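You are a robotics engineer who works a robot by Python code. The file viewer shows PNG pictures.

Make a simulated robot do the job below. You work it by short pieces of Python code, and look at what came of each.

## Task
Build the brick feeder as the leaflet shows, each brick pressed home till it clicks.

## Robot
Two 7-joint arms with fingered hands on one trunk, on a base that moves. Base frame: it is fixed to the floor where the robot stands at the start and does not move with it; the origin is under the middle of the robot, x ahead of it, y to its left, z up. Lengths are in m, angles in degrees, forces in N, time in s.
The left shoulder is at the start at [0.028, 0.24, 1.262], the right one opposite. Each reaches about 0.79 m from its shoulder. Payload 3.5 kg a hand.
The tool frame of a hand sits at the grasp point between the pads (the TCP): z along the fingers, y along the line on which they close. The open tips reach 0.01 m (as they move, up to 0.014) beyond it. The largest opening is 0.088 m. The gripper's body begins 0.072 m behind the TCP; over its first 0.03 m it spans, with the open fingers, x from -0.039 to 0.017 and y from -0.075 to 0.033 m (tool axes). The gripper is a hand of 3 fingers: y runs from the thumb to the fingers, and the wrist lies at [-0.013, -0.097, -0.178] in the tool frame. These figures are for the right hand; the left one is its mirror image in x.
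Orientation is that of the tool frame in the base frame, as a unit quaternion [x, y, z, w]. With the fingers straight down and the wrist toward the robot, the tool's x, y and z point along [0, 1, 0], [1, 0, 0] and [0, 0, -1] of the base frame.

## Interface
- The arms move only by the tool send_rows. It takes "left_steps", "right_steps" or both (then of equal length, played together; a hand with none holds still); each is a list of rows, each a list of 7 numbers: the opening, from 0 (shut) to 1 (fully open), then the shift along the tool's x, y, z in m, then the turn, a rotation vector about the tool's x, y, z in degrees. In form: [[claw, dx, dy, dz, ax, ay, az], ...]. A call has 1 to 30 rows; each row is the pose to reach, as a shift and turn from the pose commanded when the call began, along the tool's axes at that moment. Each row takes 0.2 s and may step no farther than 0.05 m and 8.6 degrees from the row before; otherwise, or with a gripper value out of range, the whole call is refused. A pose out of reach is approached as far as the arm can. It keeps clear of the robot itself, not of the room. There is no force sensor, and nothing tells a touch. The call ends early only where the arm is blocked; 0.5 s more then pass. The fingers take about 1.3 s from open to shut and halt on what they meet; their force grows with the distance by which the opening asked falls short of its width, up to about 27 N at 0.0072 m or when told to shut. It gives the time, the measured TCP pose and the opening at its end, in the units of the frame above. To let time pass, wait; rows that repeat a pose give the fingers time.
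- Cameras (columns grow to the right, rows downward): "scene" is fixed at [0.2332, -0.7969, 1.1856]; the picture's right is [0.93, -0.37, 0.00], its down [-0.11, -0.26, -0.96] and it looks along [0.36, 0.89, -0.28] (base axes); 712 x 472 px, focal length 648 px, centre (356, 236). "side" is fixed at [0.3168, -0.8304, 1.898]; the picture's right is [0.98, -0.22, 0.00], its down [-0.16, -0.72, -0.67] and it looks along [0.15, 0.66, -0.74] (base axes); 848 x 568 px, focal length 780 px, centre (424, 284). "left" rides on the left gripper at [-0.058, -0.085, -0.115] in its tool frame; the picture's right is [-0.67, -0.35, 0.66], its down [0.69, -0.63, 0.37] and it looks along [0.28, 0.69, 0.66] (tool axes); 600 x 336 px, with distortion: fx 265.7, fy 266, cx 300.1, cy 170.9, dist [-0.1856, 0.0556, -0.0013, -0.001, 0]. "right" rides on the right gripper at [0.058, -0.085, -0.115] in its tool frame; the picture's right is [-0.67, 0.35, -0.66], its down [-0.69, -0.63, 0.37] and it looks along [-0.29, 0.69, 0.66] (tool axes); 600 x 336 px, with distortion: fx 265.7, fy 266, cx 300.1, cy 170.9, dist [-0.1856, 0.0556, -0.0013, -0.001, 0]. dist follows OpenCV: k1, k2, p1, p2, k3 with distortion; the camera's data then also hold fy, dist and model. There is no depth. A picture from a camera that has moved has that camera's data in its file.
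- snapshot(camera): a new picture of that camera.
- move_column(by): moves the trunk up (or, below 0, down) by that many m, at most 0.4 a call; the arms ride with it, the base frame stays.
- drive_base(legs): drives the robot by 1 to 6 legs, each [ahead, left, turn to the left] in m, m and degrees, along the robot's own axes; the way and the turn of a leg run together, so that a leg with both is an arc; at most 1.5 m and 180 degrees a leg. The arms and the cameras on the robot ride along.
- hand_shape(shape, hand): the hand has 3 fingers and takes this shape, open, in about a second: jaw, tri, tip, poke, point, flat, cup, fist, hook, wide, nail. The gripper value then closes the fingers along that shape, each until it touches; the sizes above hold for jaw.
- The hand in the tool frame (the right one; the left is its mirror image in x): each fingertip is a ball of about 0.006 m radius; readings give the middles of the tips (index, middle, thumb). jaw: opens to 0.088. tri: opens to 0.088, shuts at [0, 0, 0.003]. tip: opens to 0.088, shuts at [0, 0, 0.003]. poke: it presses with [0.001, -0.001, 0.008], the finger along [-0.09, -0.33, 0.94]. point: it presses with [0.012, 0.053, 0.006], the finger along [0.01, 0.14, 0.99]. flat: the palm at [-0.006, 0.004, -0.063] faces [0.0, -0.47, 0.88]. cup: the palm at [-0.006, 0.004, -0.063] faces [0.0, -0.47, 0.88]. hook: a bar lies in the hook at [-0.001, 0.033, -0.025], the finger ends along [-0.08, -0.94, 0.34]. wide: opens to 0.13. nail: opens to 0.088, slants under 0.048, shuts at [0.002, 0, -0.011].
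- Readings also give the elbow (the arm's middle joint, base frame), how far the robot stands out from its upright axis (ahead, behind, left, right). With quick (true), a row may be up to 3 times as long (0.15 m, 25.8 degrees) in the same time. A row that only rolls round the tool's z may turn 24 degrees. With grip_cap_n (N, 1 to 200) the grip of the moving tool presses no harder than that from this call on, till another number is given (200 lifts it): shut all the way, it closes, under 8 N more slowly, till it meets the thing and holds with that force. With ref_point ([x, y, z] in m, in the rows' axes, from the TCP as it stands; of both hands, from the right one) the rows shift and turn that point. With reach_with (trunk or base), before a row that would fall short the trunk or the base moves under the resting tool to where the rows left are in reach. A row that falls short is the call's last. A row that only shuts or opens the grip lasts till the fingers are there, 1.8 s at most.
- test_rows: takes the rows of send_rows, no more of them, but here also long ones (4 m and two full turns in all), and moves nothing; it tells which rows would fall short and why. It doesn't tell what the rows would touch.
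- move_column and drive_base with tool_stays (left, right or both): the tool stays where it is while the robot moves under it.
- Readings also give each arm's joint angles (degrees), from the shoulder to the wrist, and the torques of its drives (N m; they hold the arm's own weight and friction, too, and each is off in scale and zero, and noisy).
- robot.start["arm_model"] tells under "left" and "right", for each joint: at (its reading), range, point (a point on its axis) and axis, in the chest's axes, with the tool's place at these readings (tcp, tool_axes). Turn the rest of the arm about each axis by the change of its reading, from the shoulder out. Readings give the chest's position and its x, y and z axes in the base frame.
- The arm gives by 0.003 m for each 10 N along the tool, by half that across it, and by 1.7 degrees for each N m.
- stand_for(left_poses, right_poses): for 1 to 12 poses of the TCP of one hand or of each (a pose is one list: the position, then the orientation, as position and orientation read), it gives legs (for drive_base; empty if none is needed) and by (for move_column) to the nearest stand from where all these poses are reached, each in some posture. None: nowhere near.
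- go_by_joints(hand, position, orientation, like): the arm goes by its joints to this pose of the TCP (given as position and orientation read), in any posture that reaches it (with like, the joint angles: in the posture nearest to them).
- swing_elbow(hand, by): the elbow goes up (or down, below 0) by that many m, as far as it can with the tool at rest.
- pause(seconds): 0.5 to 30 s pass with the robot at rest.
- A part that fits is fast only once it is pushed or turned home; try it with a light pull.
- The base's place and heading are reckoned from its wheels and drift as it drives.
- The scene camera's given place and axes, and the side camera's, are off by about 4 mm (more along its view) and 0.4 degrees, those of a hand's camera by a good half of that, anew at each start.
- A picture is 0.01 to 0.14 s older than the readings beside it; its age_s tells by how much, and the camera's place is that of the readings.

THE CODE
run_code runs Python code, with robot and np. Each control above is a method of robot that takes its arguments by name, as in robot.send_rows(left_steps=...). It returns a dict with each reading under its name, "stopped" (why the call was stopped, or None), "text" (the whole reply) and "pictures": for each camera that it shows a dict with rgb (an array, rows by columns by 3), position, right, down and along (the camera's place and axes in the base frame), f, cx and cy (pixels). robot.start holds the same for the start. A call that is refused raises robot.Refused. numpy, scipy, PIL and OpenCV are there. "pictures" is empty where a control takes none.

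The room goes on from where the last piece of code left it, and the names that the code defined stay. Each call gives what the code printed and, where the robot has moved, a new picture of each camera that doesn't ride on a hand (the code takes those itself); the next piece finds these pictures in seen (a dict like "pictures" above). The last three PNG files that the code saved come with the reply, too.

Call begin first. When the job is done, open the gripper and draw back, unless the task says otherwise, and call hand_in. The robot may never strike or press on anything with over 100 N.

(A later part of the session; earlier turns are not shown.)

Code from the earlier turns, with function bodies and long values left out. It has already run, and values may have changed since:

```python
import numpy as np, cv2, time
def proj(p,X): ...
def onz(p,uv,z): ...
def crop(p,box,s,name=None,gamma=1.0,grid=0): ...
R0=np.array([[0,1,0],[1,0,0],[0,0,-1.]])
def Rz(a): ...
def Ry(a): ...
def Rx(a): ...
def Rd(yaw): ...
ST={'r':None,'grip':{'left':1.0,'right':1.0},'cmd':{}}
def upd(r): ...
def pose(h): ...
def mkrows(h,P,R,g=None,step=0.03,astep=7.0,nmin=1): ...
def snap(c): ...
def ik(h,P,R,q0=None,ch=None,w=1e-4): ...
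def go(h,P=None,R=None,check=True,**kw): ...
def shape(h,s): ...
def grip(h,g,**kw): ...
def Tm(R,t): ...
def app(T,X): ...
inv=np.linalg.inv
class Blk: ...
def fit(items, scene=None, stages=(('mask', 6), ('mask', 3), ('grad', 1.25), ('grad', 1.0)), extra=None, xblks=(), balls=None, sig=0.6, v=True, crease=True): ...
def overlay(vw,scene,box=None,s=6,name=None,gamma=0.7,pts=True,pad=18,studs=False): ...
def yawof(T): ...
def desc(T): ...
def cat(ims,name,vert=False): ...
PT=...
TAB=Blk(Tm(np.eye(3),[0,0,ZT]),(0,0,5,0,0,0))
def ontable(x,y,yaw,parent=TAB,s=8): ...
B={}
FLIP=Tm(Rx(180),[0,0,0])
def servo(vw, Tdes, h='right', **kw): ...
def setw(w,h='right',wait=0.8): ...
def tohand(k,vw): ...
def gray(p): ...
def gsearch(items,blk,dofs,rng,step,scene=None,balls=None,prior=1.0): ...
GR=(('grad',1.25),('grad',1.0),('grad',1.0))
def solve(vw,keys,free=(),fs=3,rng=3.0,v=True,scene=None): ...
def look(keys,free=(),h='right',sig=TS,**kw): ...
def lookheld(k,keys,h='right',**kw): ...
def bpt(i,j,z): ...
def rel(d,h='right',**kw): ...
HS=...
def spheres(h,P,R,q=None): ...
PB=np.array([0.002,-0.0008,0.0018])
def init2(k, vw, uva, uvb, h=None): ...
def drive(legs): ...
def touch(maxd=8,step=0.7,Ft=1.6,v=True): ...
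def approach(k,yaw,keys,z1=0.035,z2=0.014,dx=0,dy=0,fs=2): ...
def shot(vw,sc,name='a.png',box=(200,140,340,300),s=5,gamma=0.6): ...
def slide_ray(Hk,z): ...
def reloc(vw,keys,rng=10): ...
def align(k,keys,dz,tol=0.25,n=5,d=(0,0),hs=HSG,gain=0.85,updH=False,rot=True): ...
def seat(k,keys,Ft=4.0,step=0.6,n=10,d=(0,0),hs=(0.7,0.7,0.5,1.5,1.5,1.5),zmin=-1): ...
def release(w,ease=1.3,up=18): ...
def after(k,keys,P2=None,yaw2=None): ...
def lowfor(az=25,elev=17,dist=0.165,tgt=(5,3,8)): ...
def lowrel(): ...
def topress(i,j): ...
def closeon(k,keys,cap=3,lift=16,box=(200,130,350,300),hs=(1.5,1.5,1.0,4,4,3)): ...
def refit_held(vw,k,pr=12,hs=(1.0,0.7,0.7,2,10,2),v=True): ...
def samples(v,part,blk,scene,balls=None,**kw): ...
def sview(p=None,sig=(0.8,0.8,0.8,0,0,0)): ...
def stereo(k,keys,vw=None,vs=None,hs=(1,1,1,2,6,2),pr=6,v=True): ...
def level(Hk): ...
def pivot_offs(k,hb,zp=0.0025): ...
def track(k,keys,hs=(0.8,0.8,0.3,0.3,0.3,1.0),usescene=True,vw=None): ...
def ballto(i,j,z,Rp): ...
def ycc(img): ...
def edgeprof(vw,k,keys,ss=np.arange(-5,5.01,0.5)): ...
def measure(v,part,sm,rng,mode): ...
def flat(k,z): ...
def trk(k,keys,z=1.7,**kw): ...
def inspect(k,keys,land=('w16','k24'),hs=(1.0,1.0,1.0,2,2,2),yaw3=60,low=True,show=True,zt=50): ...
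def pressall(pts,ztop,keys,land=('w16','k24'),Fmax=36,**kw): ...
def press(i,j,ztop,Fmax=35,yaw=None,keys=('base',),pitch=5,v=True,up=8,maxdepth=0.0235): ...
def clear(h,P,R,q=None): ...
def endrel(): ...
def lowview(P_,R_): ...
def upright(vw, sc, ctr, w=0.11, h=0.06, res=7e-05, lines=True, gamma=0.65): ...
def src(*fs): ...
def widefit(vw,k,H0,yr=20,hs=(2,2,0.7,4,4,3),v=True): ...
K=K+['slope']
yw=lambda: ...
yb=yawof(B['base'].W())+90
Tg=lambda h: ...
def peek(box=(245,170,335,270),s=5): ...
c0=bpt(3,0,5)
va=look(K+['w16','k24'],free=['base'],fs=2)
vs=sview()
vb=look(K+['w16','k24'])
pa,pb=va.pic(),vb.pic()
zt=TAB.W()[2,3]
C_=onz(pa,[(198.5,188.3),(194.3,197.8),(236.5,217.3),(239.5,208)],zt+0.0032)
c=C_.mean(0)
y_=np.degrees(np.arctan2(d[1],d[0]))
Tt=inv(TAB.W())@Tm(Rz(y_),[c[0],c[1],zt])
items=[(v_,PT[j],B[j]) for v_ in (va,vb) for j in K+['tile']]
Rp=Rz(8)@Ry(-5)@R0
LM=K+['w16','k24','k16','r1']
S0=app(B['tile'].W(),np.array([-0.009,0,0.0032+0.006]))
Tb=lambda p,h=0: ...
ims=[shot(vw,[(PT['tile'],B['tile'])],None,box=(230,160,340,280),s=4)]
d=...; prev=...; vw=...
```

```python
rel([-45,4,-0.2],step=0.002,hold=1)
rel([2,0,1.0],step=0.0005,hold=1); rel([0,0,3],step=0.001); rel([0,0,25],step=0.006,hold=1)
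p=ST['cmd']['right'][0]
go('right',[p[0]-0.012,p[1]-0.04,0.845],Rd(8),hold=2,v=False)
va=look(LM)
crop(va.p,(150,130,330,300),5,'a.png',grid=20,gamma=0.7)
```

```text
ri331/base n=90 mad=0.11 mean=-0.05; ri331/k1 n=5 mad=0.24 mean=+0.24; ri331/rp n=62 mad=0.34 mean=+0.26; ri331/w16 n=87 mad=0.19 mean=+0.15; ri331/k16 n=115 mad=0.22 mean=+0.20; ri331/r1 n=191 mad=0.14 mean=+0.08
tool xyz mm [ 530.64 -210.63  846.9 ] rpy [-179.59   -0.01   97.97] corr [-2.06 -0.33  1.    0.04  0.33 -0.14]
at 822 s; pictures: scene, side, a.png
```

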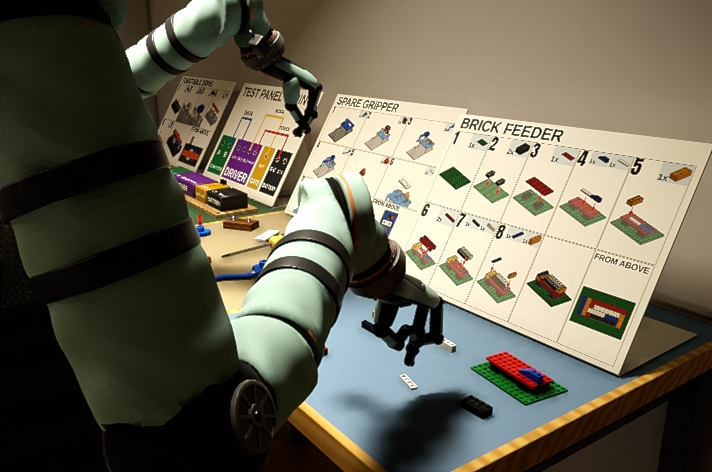

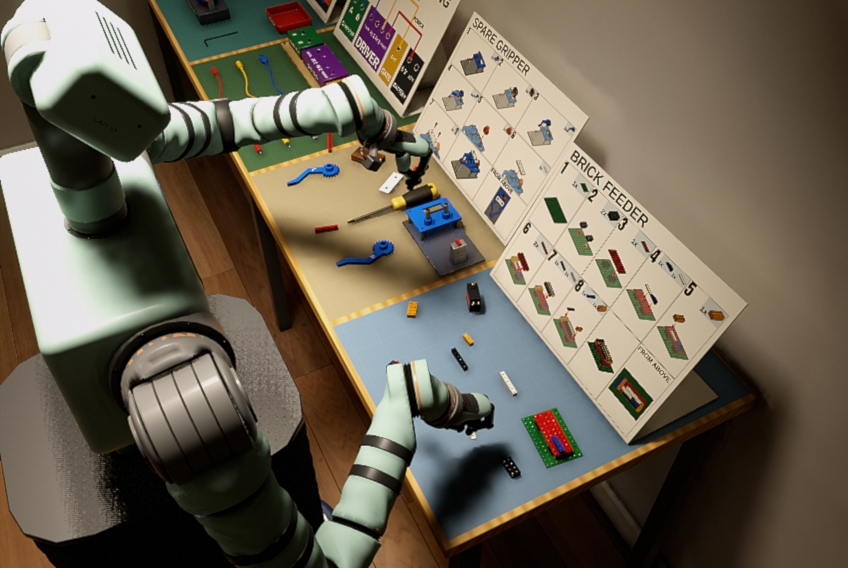

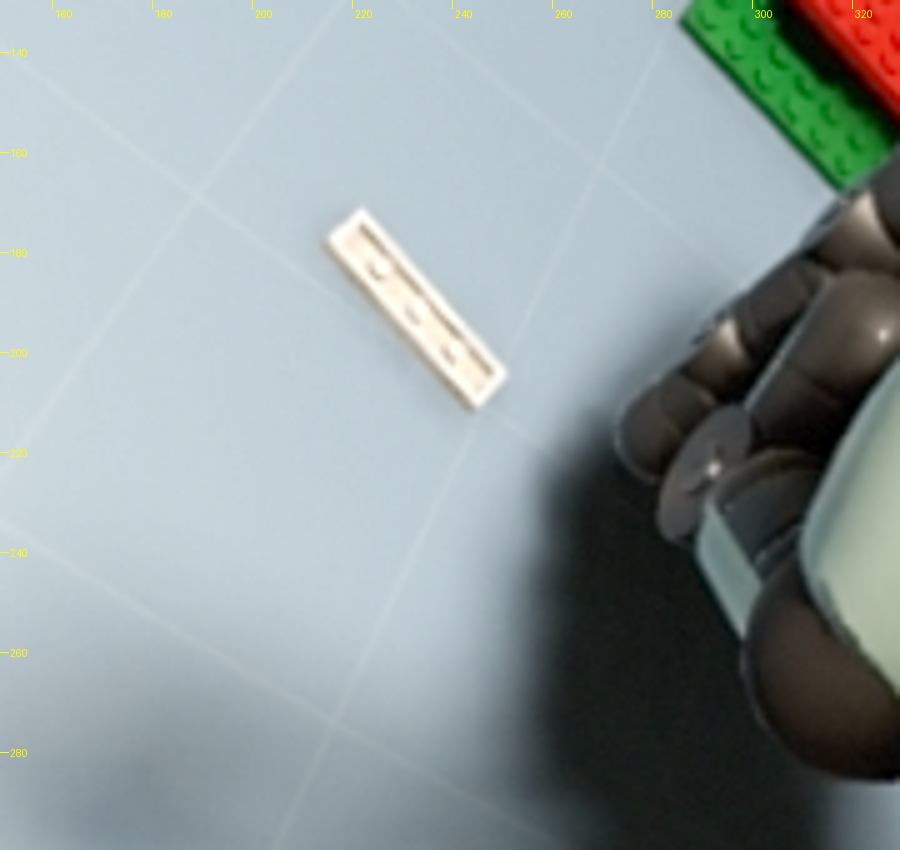

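```python
def tilefrom(vw,uvs,k='tile'):
    C_=onz(vw.pic(),uvs,TAB.W()[2,3]+PT[k].h)
    c=C_.mean(0); d=(C_[2]+C_[3]-C_[0]-C_[1]); y_=np.degrees(np.arctan2(d[1],d[0]))
    Tt=inv(TAB.W())@Tm(Rz(y_),[c[0],c[1],TAB.W()[2,3]]); B[k]=ontable(Tt[0,3],Tt[1,3],yawof(Tt),s=1.5)
    solve(vw,LM+[k],free=[k],fs=1,v=False); print(desc(B[k].W()))
tilefrom(va,[(221.5,171),(214.5,177),(244.5,210.5),(250.5,204)])
go('right',[0.546,-0.177,0.86],Rd(50),v=False)
shape('right','nail'); upd(robot.pause(seconds=0.5)); setw(0.042)
yw=lambda:(yawof(B['tile'].W())+180)
print(yw())
KS=LM+['tile','bp']
vw=approach('tile',yw,KS,z1=0.022,z2=0.003,dx=-0.002)
vw=look(KS,free=['tile'],fs=0.7); print(ST['r']['right_grip_width'],ST['r']['right_fingertips'])
shot(vw,[(PT['tile'],B['tile'])],'a.png',box=(220,130,350,300),s=6)
```

```text
xyz mm [ 543.63 -183.2   799.32] rpy [  0.     0.   -88.73]
grip right 0.0416 [[-0.0004, 0.0269, -0.0098], [-0.0083, -0.0029, -0.04], [0.0006, -0.0274, -0.011]] None
0.0415 [[-0.0004, 0.0269, -0.0098], [-0.0083, -0.0029, -0.04], [0.0006, -0.0274, -0.011]]
91.26671089760488
ri332/k16 n=25 mad=0.06 mean=+0.05; ri332/r1 n=58 mad=0.16 mean=-0.05; ri332/tile n=70 mad=0.04 mean=-0.02; ri332/bp n=68 mad=0.12 mean=+0.05
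tool xyz mm [ 544.69 -184.16  822.17] rpy [ 179.6    -0.46 -178.86] corr [-0.51  0.24  0.57  0.05  0.12 -0.  ]
tile world xyz mm [ 543.21 -182.34  799.32] rpy [  0.     0.   -88.85] | in tool xyz mm [ 1.26  1.69 22.87] rpy [  0.46   0.4  -90.01]
ri333/k16 n=21 mad=0.12 mean=+0.02; ri333/r1 n=58 mad=0.15 mean=-0.07; ri333/tile n=80 mad=0.05 mean=+0.05; ri333/bp n=70 mad=0.11 mean=+0.04
tool xyz mm [ 544.96 -182.72  801.95] rpy [-179.47    0.27 -178.75] corr [-0.84 -0.62  0.45  0.04  0.07 -0.01]
tile world xyz mm [ 543.39 -181.8   799.32] rpy [  0.     0.   -88.72] | in tool xyz mm [1.56 0.97 2.62] rpy [ -0.27  -0.53 -90.02]
ri334/k16 n=23 mad=0.15 mean=+0.07; ri334/r1 n=55 mad=0.14 mean=-0.03; ri334/tile n=85 mad=0.10 mean=-0.04; ri334/bp n=72 mad=0.12 mean=+0.03
tool xyz mm [ 546.3  -181.21  802.02] rpy [ 179.92   -0.01 -178.68] corr [-0.5  -0.21 -0.48 -0.03  0.13 -0.06]
tile world xyz mm [ 543.47 -181.78  799.32] rpy [  0.     0.   -88.64] | in tool xyz mm [ 2.85 -0.51  2.71] rpy [  0.01   0.08 -90.05]
0.0415 [[-0.0004, 0.0269, -0.0098], [-0.0083, -0.0029, -0.04], [0.0006, -0.0274, -0.011]]
at 831 s; pictures: scene, side, a.png
```

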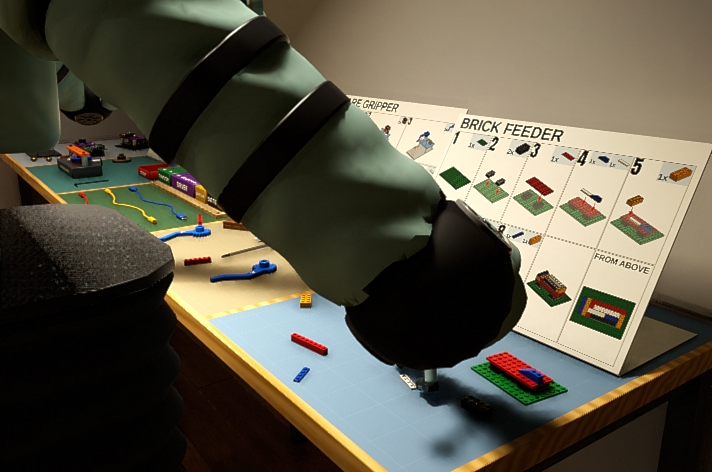

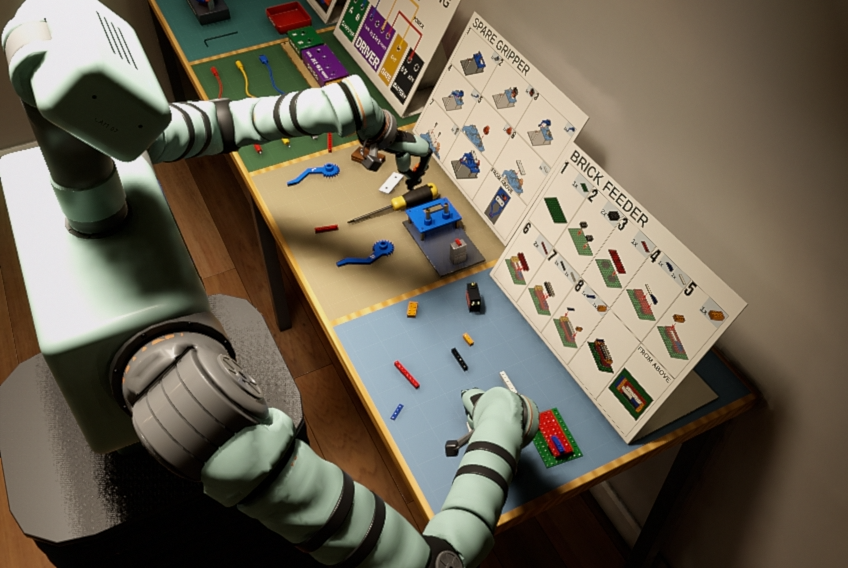

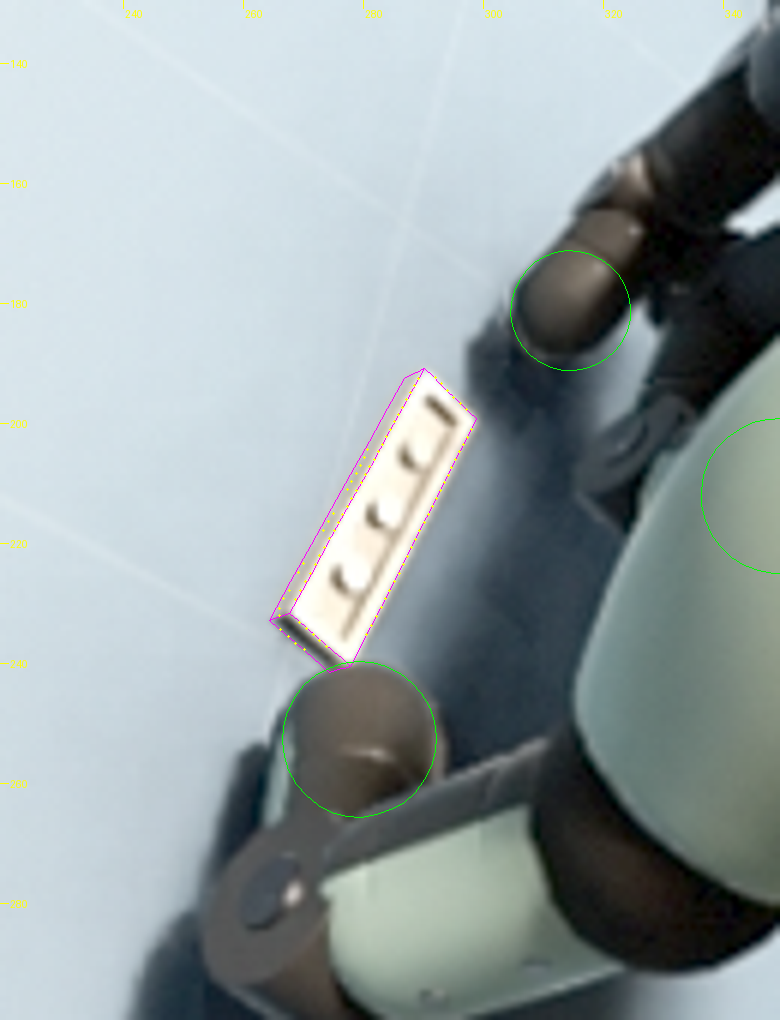

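```python
Rc=ST['cmd']['right'][1]
rel(Rc@np.array([2.1,-0.2,0])+[0,0,-3.0],step=0.002,hold=1)
touch(maxd=5,step=0.6,Ft=1.2)
v0=look(KS,free=['tile'],fs=0.5)
grip('right',0.0,grip_cap_n=4); r=upd(robot.pause(seconds=0.8)); print(r['right_grip_width'],r['right_fingertips'])
v1=look(KS,free=['tile'],fs=1.5); tohand('tile',v1)
bx=(255,165,325,255)
ims=[overlay(v1,[(PT['tile'],B['tile'])],box=bx,s=6)]
def hold_look(k='tile',hs=(1,1,1,3,8,2)):
    vw,hb=lookheld(k,[j for j in KS if j!=k],hs=hs,v=False); print(ST['r']['right_grip_width'],ST['r']['right_fingertips'][::2],desc(hb.T()@FLIP),'z',round((hb.W()[2,3]-TAB.W()[2,3])*1000,1))
    ims.append(overlay(vw,[(PT[k],hb)],box=bx,s=6)); return vw,hb
rel([0,0,6],step=0.002,hold=1); vw,hb=hold_look()
go('right',None,Rd(50),astep=4,hold=1,v=False); vw,hb=hold_look()
go('right',None,Rd(10),astep=4,hold=1,v=False); vw,hb=hold_look()
cat(ims,'a.png')
```

```text
touch [(799.4, 0.3), (799.5, 0.1), (799.0, -0.0), (796.9, 0.0), (797.5, 0.0), (796.6, 0.9), (796.5, 1.1), (796.1, 2.3)]
ri335/k16 n=18 mad=0.24 mean=+0.15; ri335/r1 n=54 mad=0.19 mean=-0.07; ri335/tile n=84 mad=0.06 mean=+0.04; ri335/bp n=71 mad=0.14 mean=+0.04
tool xyz mm [ 544.3  -182.35  796.03] rpy [ 179.95   -0.03 -178.74] corr [-1.3   0.25 -0.07 -0.06  0.14  0.  ]
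tile world xyz mm [ 543.64 -182.01  799.32] rpy [  0.     0.   -88.68] | in tool xyz mm [ 0.66  0.36 -3.28] rpy [  0.03   0.05 -90.06]
grip right 0.031 [[0.0008, 0.0198, -0.0105], [-0.0083, -0.0029, -0.04], [0.0008, -0.0214, -0.0107]] None
0.0263 [[0.0017, 0.0188, -0.01], [-0.0074, -0.0038, -0.0442], [0.0009, -0.0214, -0.0108]]
ri336/k16 n=17 mad=0.23 mean=+0.13; ri336/r1 n=53 mad=0.17 mean=-0.03; ri336/tile n=60 mad=0.04 mean=+0.02; ri336/bp n=71 mad=0.13 mean=+0.05
tool xyz mm [ 544.27 -182.14  796.2 ] rpy [-179.95   -0.01 -178.74] corr [-1.13 -0.44 -0.3  -0.05  0.13  0.  ]
tile world xyz mm [ 543.71 -182.01  799.32] rpy [  0.     0.   -88.21] | in tool xyz mm [ 0.56  0.14 -3.12] rpy [  0.01  -0.05 -90.53]
0.0263 [[0.0017, 0.0188, -0.01], [0.0009, -0.0214, -0.0108]] xyz mm [-0.04  0.14 -3.41] rpy [ -0.48  -0.18 -90.37] z 4.5
0.026 [[0.0019, 0.0182, -0.0113], [0.0009, -0.0214, -0.0108]] xyz mm [ 0.52  0.15 -2.2 ] rpy [ -2.84  -0.62 -89.8 ] z 4.4
0.026 [[0.0019, 0.0182, -0.0113], [0.0009, -0.0214, -0.0108]] xyz mm [ 0.43  0.15 -2.59] rpy [  0.01  -0.77 -89.56] z 5.6
at 844 s; pictures: scene, side, a.png
```

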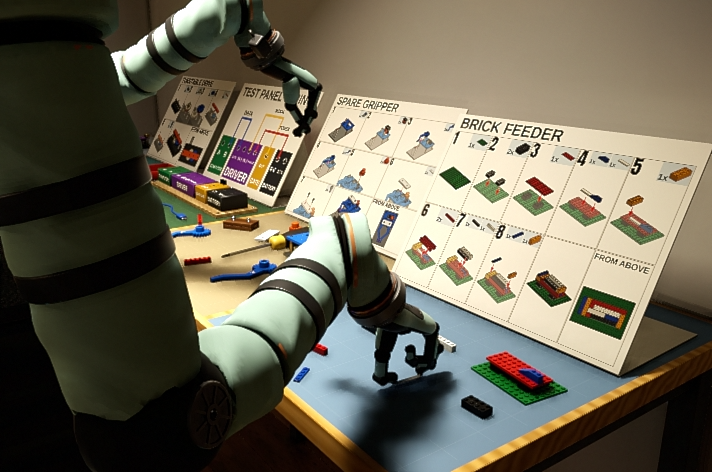

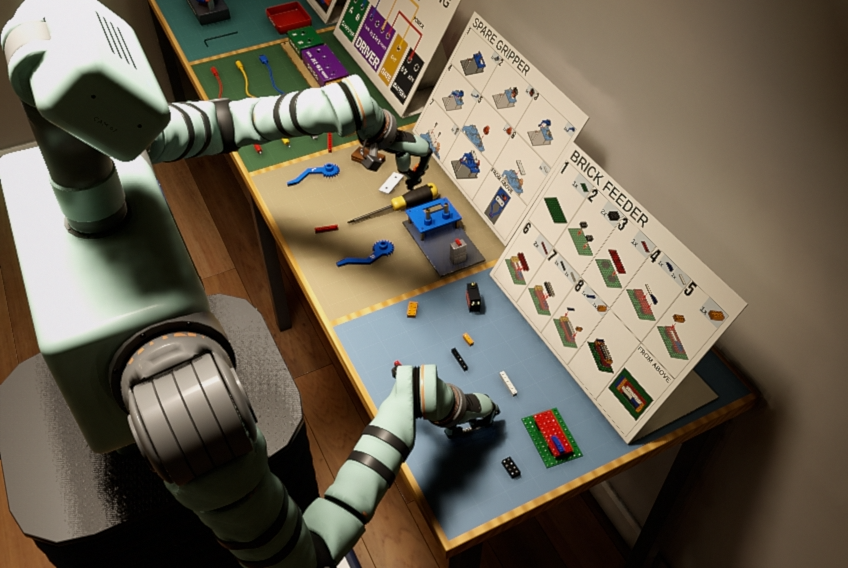

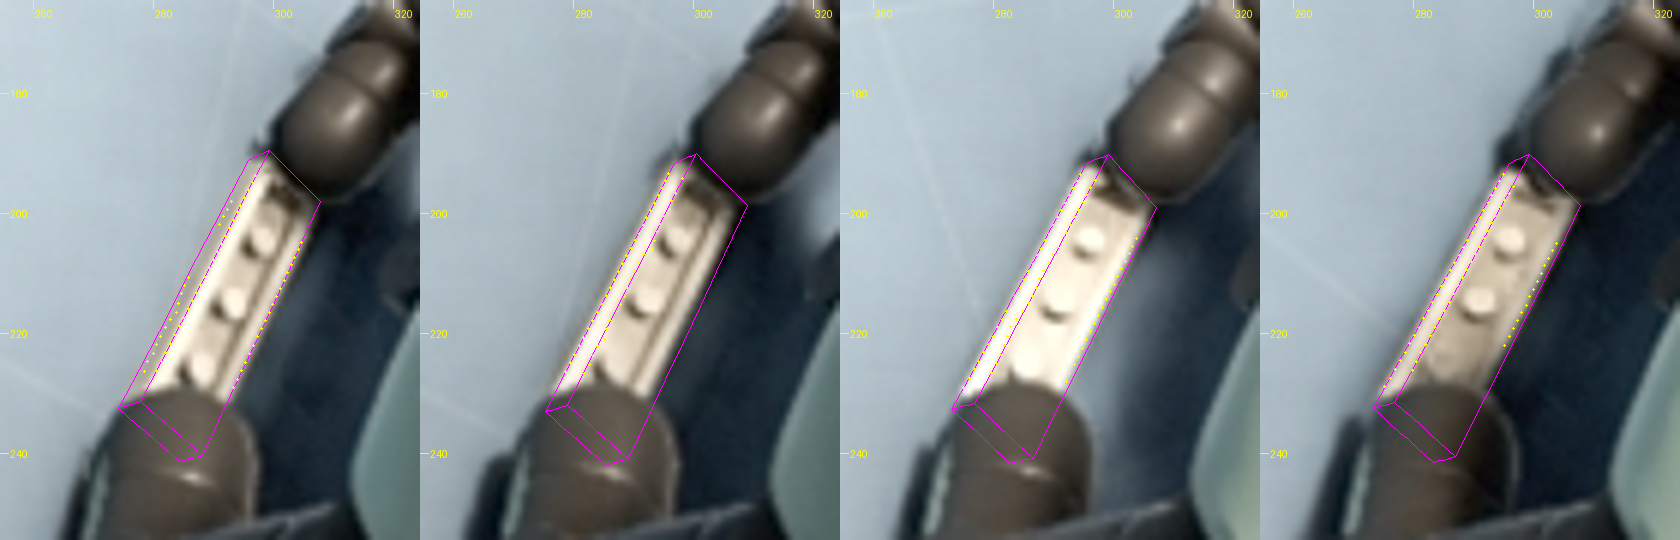

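```python
def rollfit(vw,k,H0,rr=(-90,91,6),v=True):
    res=[]; sg=vw.tool.sig.copy(); vw.tool.sig[:]=0
    ctr=np.array([0,0,PT[k].h/2])
    for a in np.arange(*rr):
        T=H0@Tm(np.eye(3),ctr)@Tm(Rx(a),[0,0,0])@Tm(np.eye(3),-ctr)
        hb=Blk(T,(2,2,1,3,3,3),parent=vw.tool); it=[(vw,PT[k],hb)]
        s=gsearch(it,hb,[0,5],[3,3],[.2,1],prior=0.2)
        if s is not None: res.append((round(float(s),2),int(a),hb))
    vw.tool.sig[:]=sg
    if v: print([(s,a) for s,a,_ in res])
    return res
upd(robot.pause(seconds=2.0)); v3=look(LM+['bp'],v=False); vs=sview()
print(ST['r']['right_grip_width'],ST['r']['right_fingertips'])
u=proj(vs.pic(),hb.W()[:3,3])[0].astype(int)
cat([crop(vw.p,(265,175,320,245),11,gamma=1.2),crop(v3.p,(265,175,320,245),11,gamma=1.2),crop(vs.p,(u[0]-30,u[1]-25,u[0]+30,u[1]+20),12,gamma=0.55)],'a.png')
```

```text
0.026 [[0.0019, 0.0182, -0.0113], [-0.0074, -0.0033, -0.0458], [0.0009, -0.0214, -0.0108]]
at 846 s; pictures: scene, side, a.png
```

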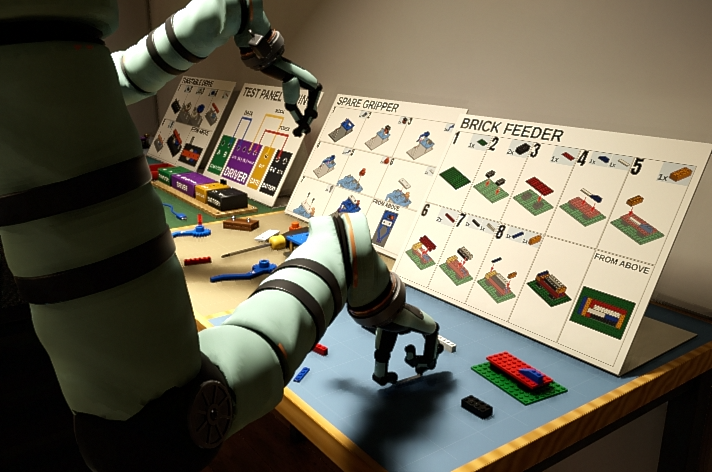

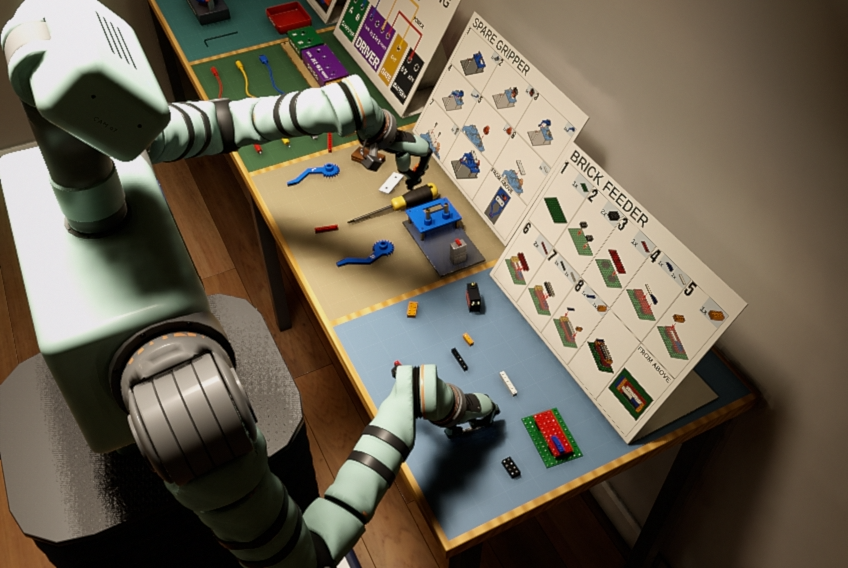

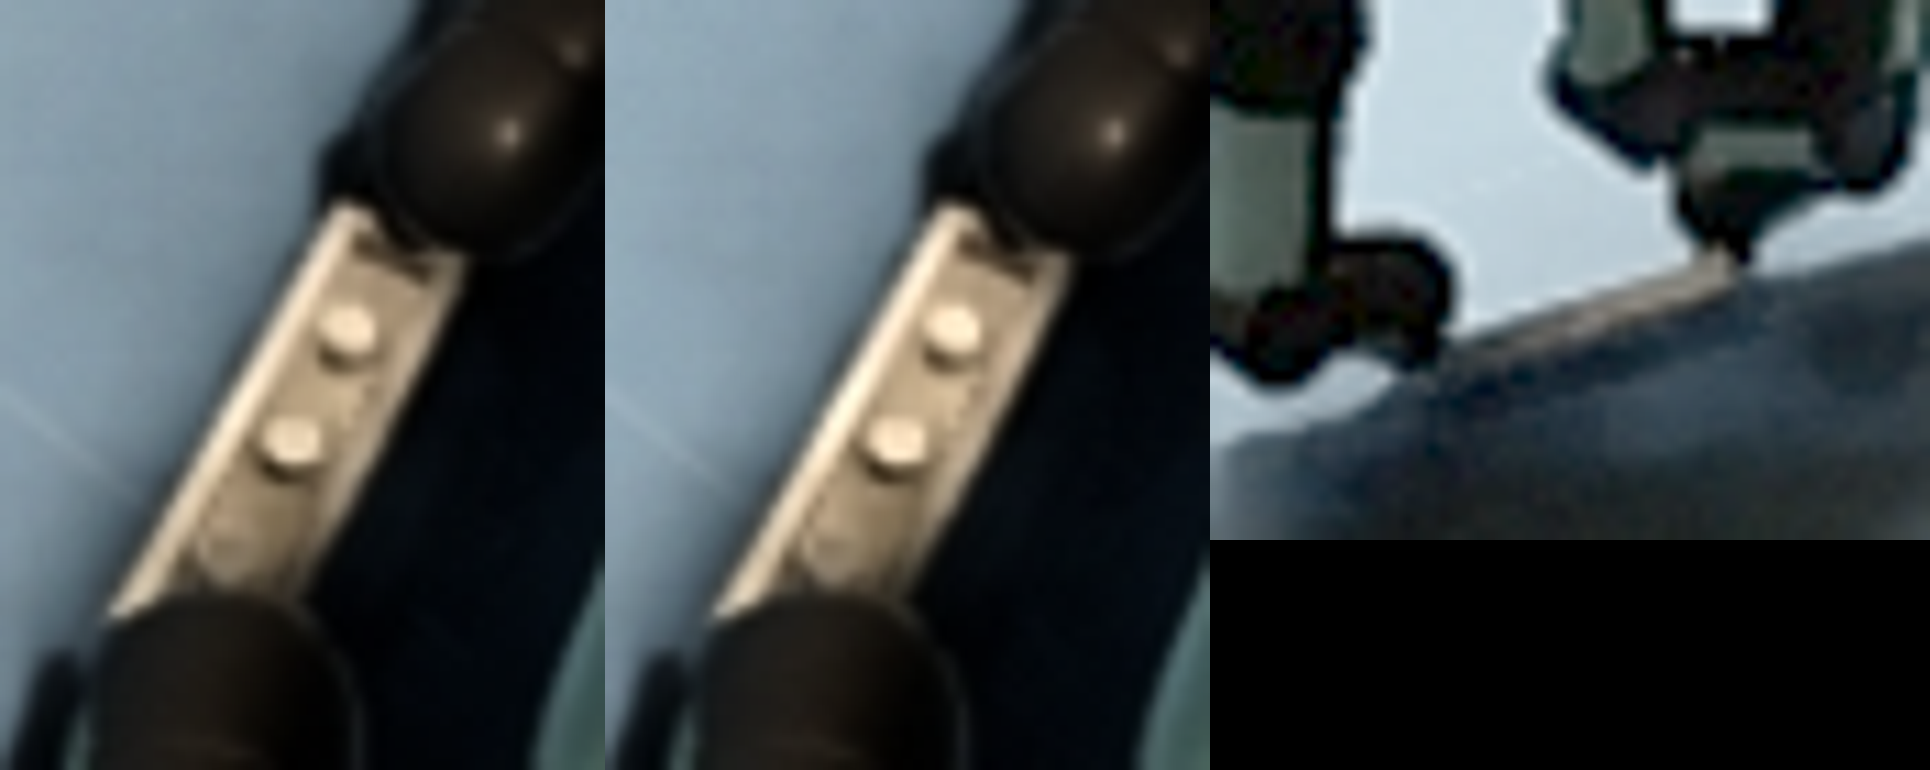

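```python
print(np.round(HS,3))
TC=np.array([0.0007,0.0,-0.0046])   # tile centre in the tool
def objclear(P,R,q=None,skip=('tile',)):
    S_=spheres('right',P,R,q); best=(9,None)
    for k in B:
        if k in skip: continue
        Xb=app(inv(B[k].W()),S_[:,:3]); hx=np.array([PT[k].nx*0.004,PT[k].ny*0.004,(PT[k].h+0.0017)/2])
        d=(np.linalg.norm(np.maximum(np.abs(Xb-[0,0,hx[2]])-hx,0),axis=1)-S_[:,3]).min()
        if d<best[0]: best=(round(float(d),3),k)
    return best
for (x,y) in [(0.545,-0.18),(0.53,-0.23),(0.51,-0.25)]:
  for yy in (10,30,50,70,90):
    for th in (45,50):
        R=Rd(yy)@Ry(-th); P=np.array([x,y,0.7993+0.0045])-R@TC
        q,e=ik('right',P,R)
        rows=mkrows('right',P,R)
        t=robot.test_rows(right_steps=rows)['text'].split('\n')[0][:60]
        print(x,y,yy,th,'x-axis z',round(R[2,0],2),np.round(clear('right',P,R,q),3),objclear(P,R,q),t)
```

```text
[[ 0.     0.    -0.002  0.016]
 [ 0.     0.025 -0.04   0.026]
 [ 0.    -0.028 -0.045  0.022]
 [-0.008 -0.015 -0.085  0.04 ]
 [-0.012 -0.055 -0.125  0.045]
 [-0.013 -0.097 -0.178  0.052]
 [ 0.062 -0.094 -0.124  0.027]]
0.545 -0.18 10 45 x-axis z -0.71 [-0.014  0.146  0.042] (0.019, 'r1') every row is in reach
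0.545 -0.18 10 50 x-axis z -0.77 [-0.013  0.145  0.043] (0.01, 'r1') every row is in reach
0.545 -0.18 30 45 x-axis z -0.71 [-0.014  0.154  0.054] (0.021, 'bp') every row is in reach
0.545 -0.18 30 50 x-axis z -0.77 [-0.013  0.153  0.056] (0.014, 'bp') every row is in reach
0.545 -0.18 50 45 x-axis z -0.71 [-0.014  0.164  0.066] (0.036, 'bp') every row is in reach
0.545 -0.18 50 50 x-axis z -0.77 [-0.013  0.164  0.066] (0.029, 'bp') every row is in reach
0.545 -0.18 70 45 x-axis z -0.71 [-0.014  0.166  0.065] (0.057, 'k24') every row is in reach
0.545 -0.18 70 50 x-axis z -0.77 [-0.013  0.166  0.065] (0.052, 'bp') every row is in reach
0.545 -0.18 90 45 x-axis z -0.71 [-0.014  0.165  0.065] (0.052, 'k24') every row is in reach
0.545 -0.18 90 50 x-axis z -0.77 [-0.013  0.165  0.065] (0.053, 'k24') every row is in reach
0.53 -0.23 10 45 x-axis z -0.71 [-0.014  0.17   0.055] (0.015, 'bp') every row is in reach
0.53 -0.23 10 50 x-axis z -0.77 [-0.013  0.169  0.055] (0.005, 'bp') every row is in reach
0.53 -0.23 30 45 x-axis z -0.71 [-0.014  0.179  0.065] (0.031, 'k24') every row is in reach
0.53 -0.23 30 50 x-axis z -0.77 [-0.013  0.178  0.066] (0.028, 'bp') every row is in reach
0.53 -0.23 50 45 x-axis z -0.71 [-0.014  0.189  0.077] (0.03, 'k24') every row is in reach
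0.53 -0.23 50 50 x-axis z -0.77 [-0.013  0.189  0.078] (0.03, 'k24') every row is in reach
0.53 -0.23 70 45 x-axis z -0.71 [-0.014  0.19   0.087] (0.03, 'k24') every row is in reach
0.53 -0.23 70 50 x-axis z -0.77 [-0.013  0.19   0.087] (0.03, 'k24') every row is in reach
0.53 -0.23 90 45 x-axis z -0.71 [-0.014  0.19   0.087] (0.03, 'k24') every row is in reach
0.53 -0.23 90 50 x-axis z -0.77 [-0.013  0.19   0.087] (0.03, 'k24') every row is in reach
0.51 -0.25 10 45 x-axis z -0.71 [-0.014  0.192  0.078] (0.02, 'bp') every row is in reach
0.51 -0.25 10 50 x-axis z -0.77 [-0.013  0.191  0.078] (0.011, 'bp') every row is in reach
0.51 -0.25 30 45 x-axis z -0.71 [-0.014  0.2    0.088] (0.041, 'k24') every row is in reach
0.51 -0.25 30 50 x-axis z -0.77 [-0.013  0.2    0.088] (0.042, 'k24') every row is in reach
0.51 -0.25 50 45 x-axis z -0.71 [-0.014  0.21   0.099] (0.047, 'k24') every row is in reach
0.51 -0.25 50 50 x-axis z -0.77 [-0.013  0.21   0.101] (0.047, 'k24') every row is in reach
0.51 -0.25 70 45 x-axis z -0.71 [-0.014  0.212  0.11 ] (0.047, 'k24') every row is in reach
0.51 -0.25 70 50 x-axis z -0.77 [-0.013  0.212  0.11 ] (0.047, 'k24') every row is in reach
0.51 -0.25 90 45 x-axis z -0.71 [-0.014  0.211  0.109] (0.047, 'k24') every row is in reach
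0.51 -0.25 90 50 x-axis z -0.77 [-0.013  0.211  0.109] (0.046, 'k24') every row is in reach
at 846 s; pictures: scene, side
```

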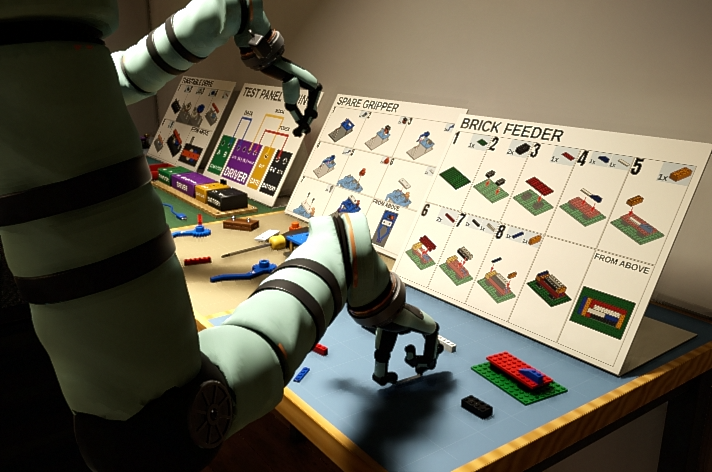

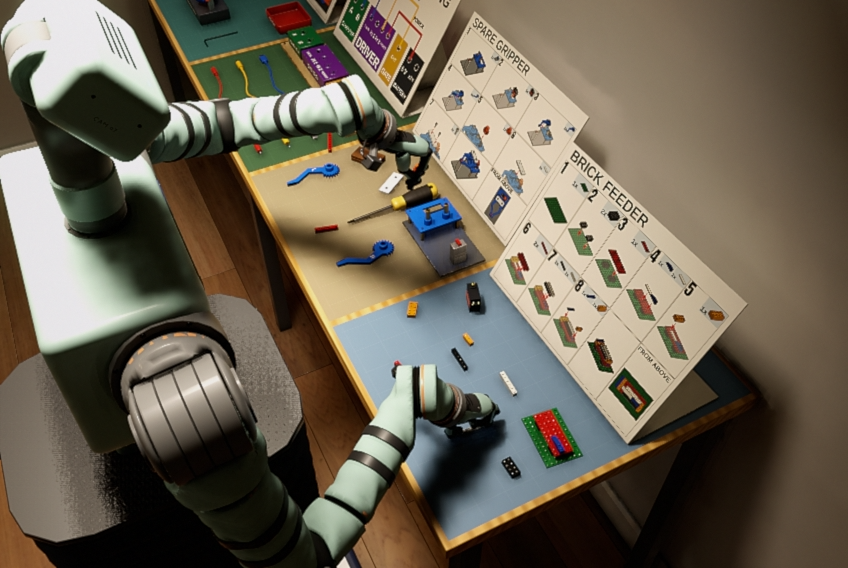

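```python
def tabclear(P,R,q=None):
    S_=spheres('right',P,R,q)[3:]
    a=-(S_[:,0]*0.97+S_[:,1]*0.243-0.350); c=-(-S_[:,0]*0.243+S_[:,1]*0.97+0.478)
    return np.round(np.linalg.norm(np.maximum(np.c_[a,c,S_[:,2]-0.80],0),axis=1)-S_[:,3],3)
ct=np.array([0.515,-0.220,0.7993])
R=Rd(65)@Ry(-58); P=ct+[0,0,0.004]-R@TC; q,e=ik('right',P,R); print(e,tabclear(P,R,q),objclear(P,R,q), robot.test_rows(right_steps=mkrows('right',P,R))['text'].split('\n')[0])
assert tabclear(P,R,q).min()>0.008
ims=[]
def pk(): 
    p=snap('right'); ims.append(crop(p,(255,165,325,255),5,gamma=0.8)); print(ST['r']['right_grip_width'],ST['r']['right_fingertips'][::2],np.round((pose('right')[0]+pose('right')[1]@TC)*1000,1)); return p
R=Rd(65); go('right',ct+[0,0,0.012]-R@TC,R,step=0.004,astep=4,v=False); pk()
for th in (20,40,58):
    R=Rd(65)@Ry(-th); go('right',ct+[0,0,0.014]-R@TC,R,astep=4,hold=1,v=False); pk()
print(ST['r']['right_elbow'],ST['r']['right_joint angles'],tabclear(*pose('right'),ST['r']['right_joint angles']))
cat(ims,'a.png')
vs=sview(); u=proj(vs.pic(),ct+[0,0,0.012])[0].astype(int); crop(vs.p,(u[0]-50,u[1]-45,u[0]+50,u[1]+25),10,'b.png',gamma=0.55)
```

```text
6.900788285515061e-08 [0.013 0.034 0.078 0.042 0.11  0.147 0.186 0.236] (0.048, 'k24') every row is in reach
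0.0 [[0.0034, 0.0017, -0.0118], [0.002, -0.0066, -0.0119]] [ 513.9 -221.   812.4]
0.0 [[0.0034, 0.0017, -0.0118], [0.002, -0.0066, -0.0119]] [ 514.8 -220.   814.1]
0.0 [[0.0034, 0.0017, -0.0118], [0.002, -0.0066, -0.0119]] [ 514.2 -222.6  814.3]
0.0 [[0.0034, 0.0017, -0.0118], [0.002, -0.0066, -0.0119]] [ 515.5 -222.5  814.8]
[0.2284, -0.505, 0.9826] [-1.2, 28.5, -49.4, 107.3, -31.9, -60.3, 25.2] [0.025 0.045 0.088 0.045 0.125 0.167 0.211 0.261]
at 854 s; pictures: scene, side, a.png, b.png
```

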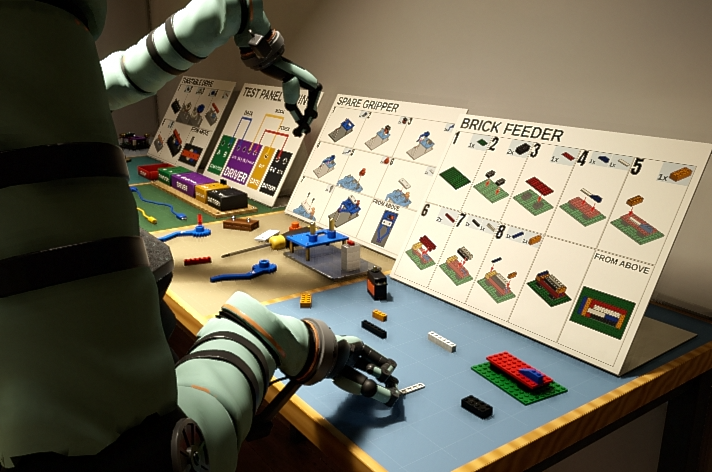

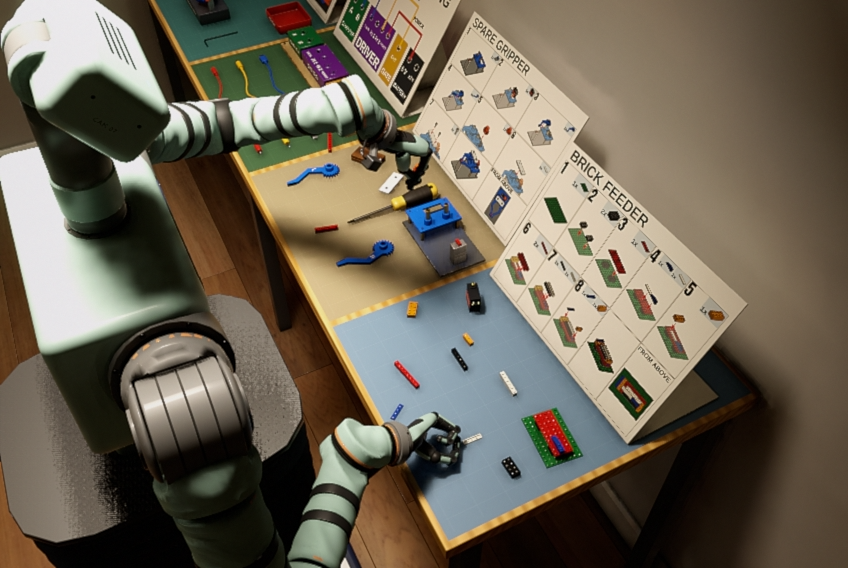

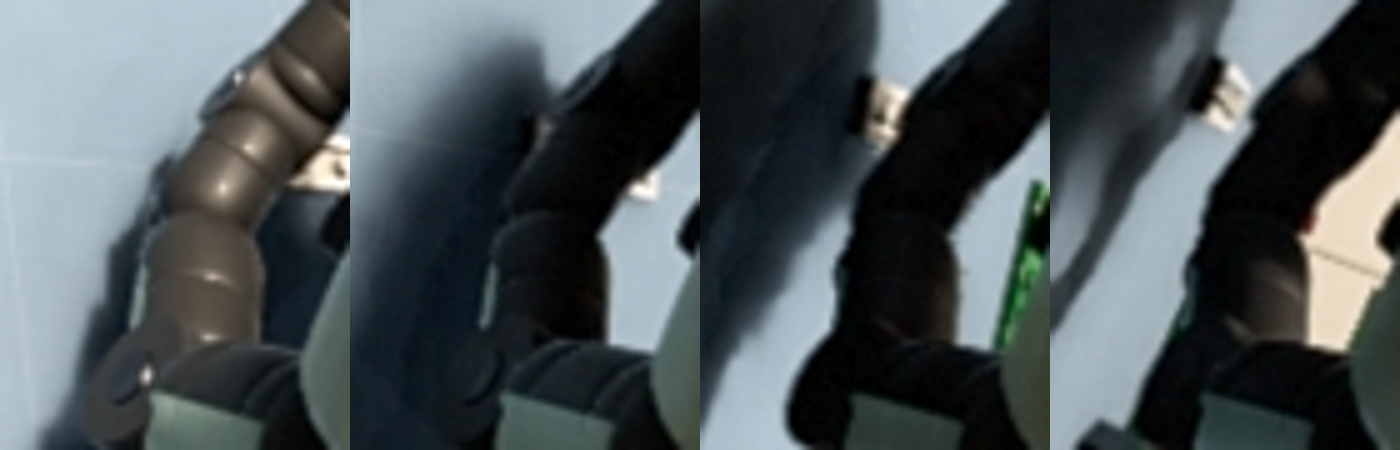

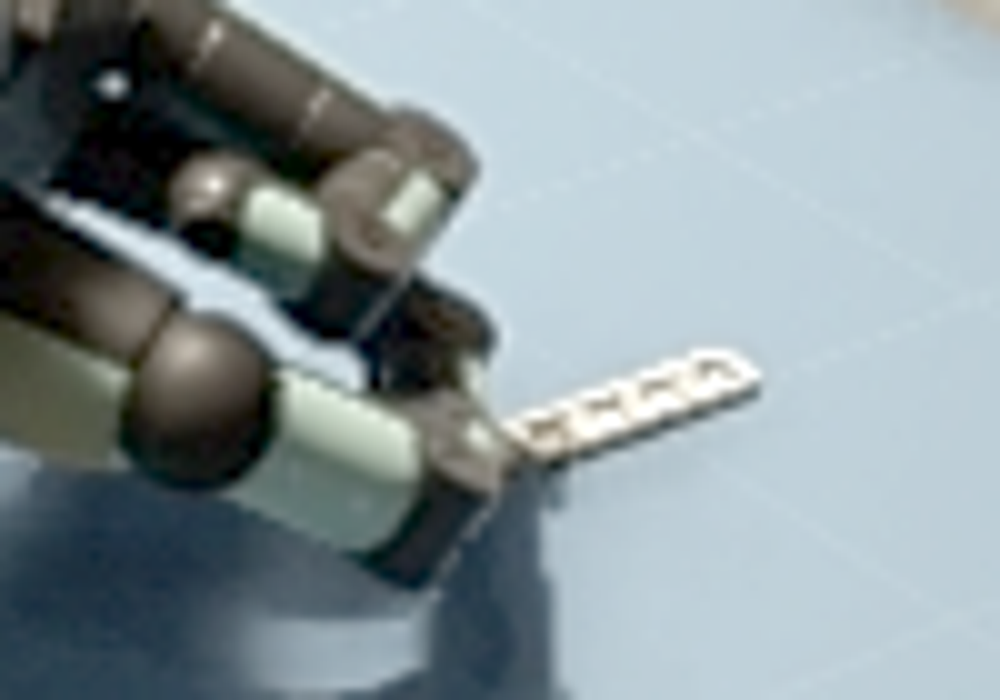

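```python
rel([0,0,30],step=0.01)
go('right',[0.525,-0.225,0.85],Rd(10),v=False,hold=2)
va=look(LM+['bp'])
crop(va.p,(150,130,330,300),5,'a.png',grid=20,gamma=0.9)
shape('right','tip'); upd(robot.pause(seconds=0.5)); grip('right',0.042/0.088,grip_cap_n=1); r=upd(robot.pause(seconds=1.0)); print(r['right_grip_width'],r['right_fingertips'])
vs=sview(); u=proj(vs.pic(),pose('right')[0])[0].astype(int); crop(vs.p,(u[0]-50,u[1]-70,u[0]+50,u[1]+20),9,'b.png',gamma=0.55)
```

```text
ri347/base n=87 mad=0.08 mean=-0.01; ri347/k1 n=4 mad=0.13 mean=+0.04; ri347/rp n=70 mad=0.20 mean=+0.07; ri347/w16 n=82 mad=0.21 mean=+0.17; ri347/k16 n=83 mad=0.22 mean=+0.22; ri347/r1 n=176 mad=0.18 mean=+0.13
tool xyz mm [ 523.88 -226.8   851.23] rpy [-179.41   -0.31   99.92] corr [-1.42 -0.7   0.83 -0.09  0.28 -0.06]
grip right 0.0427 [[-0.0006, 0.0277, 0.0029], [-0.007, -0.0034, -0.0401], [0.0004, -0.028, 0.0025]] None
0.0424 [[-0.0006, 0.0277, 0.0029], [-0.0065, -0.0032, -0.0384], [0.0004, -0.028, 0.0025]]
at 862 s; pictures: scene, side, a.png, b.png
```

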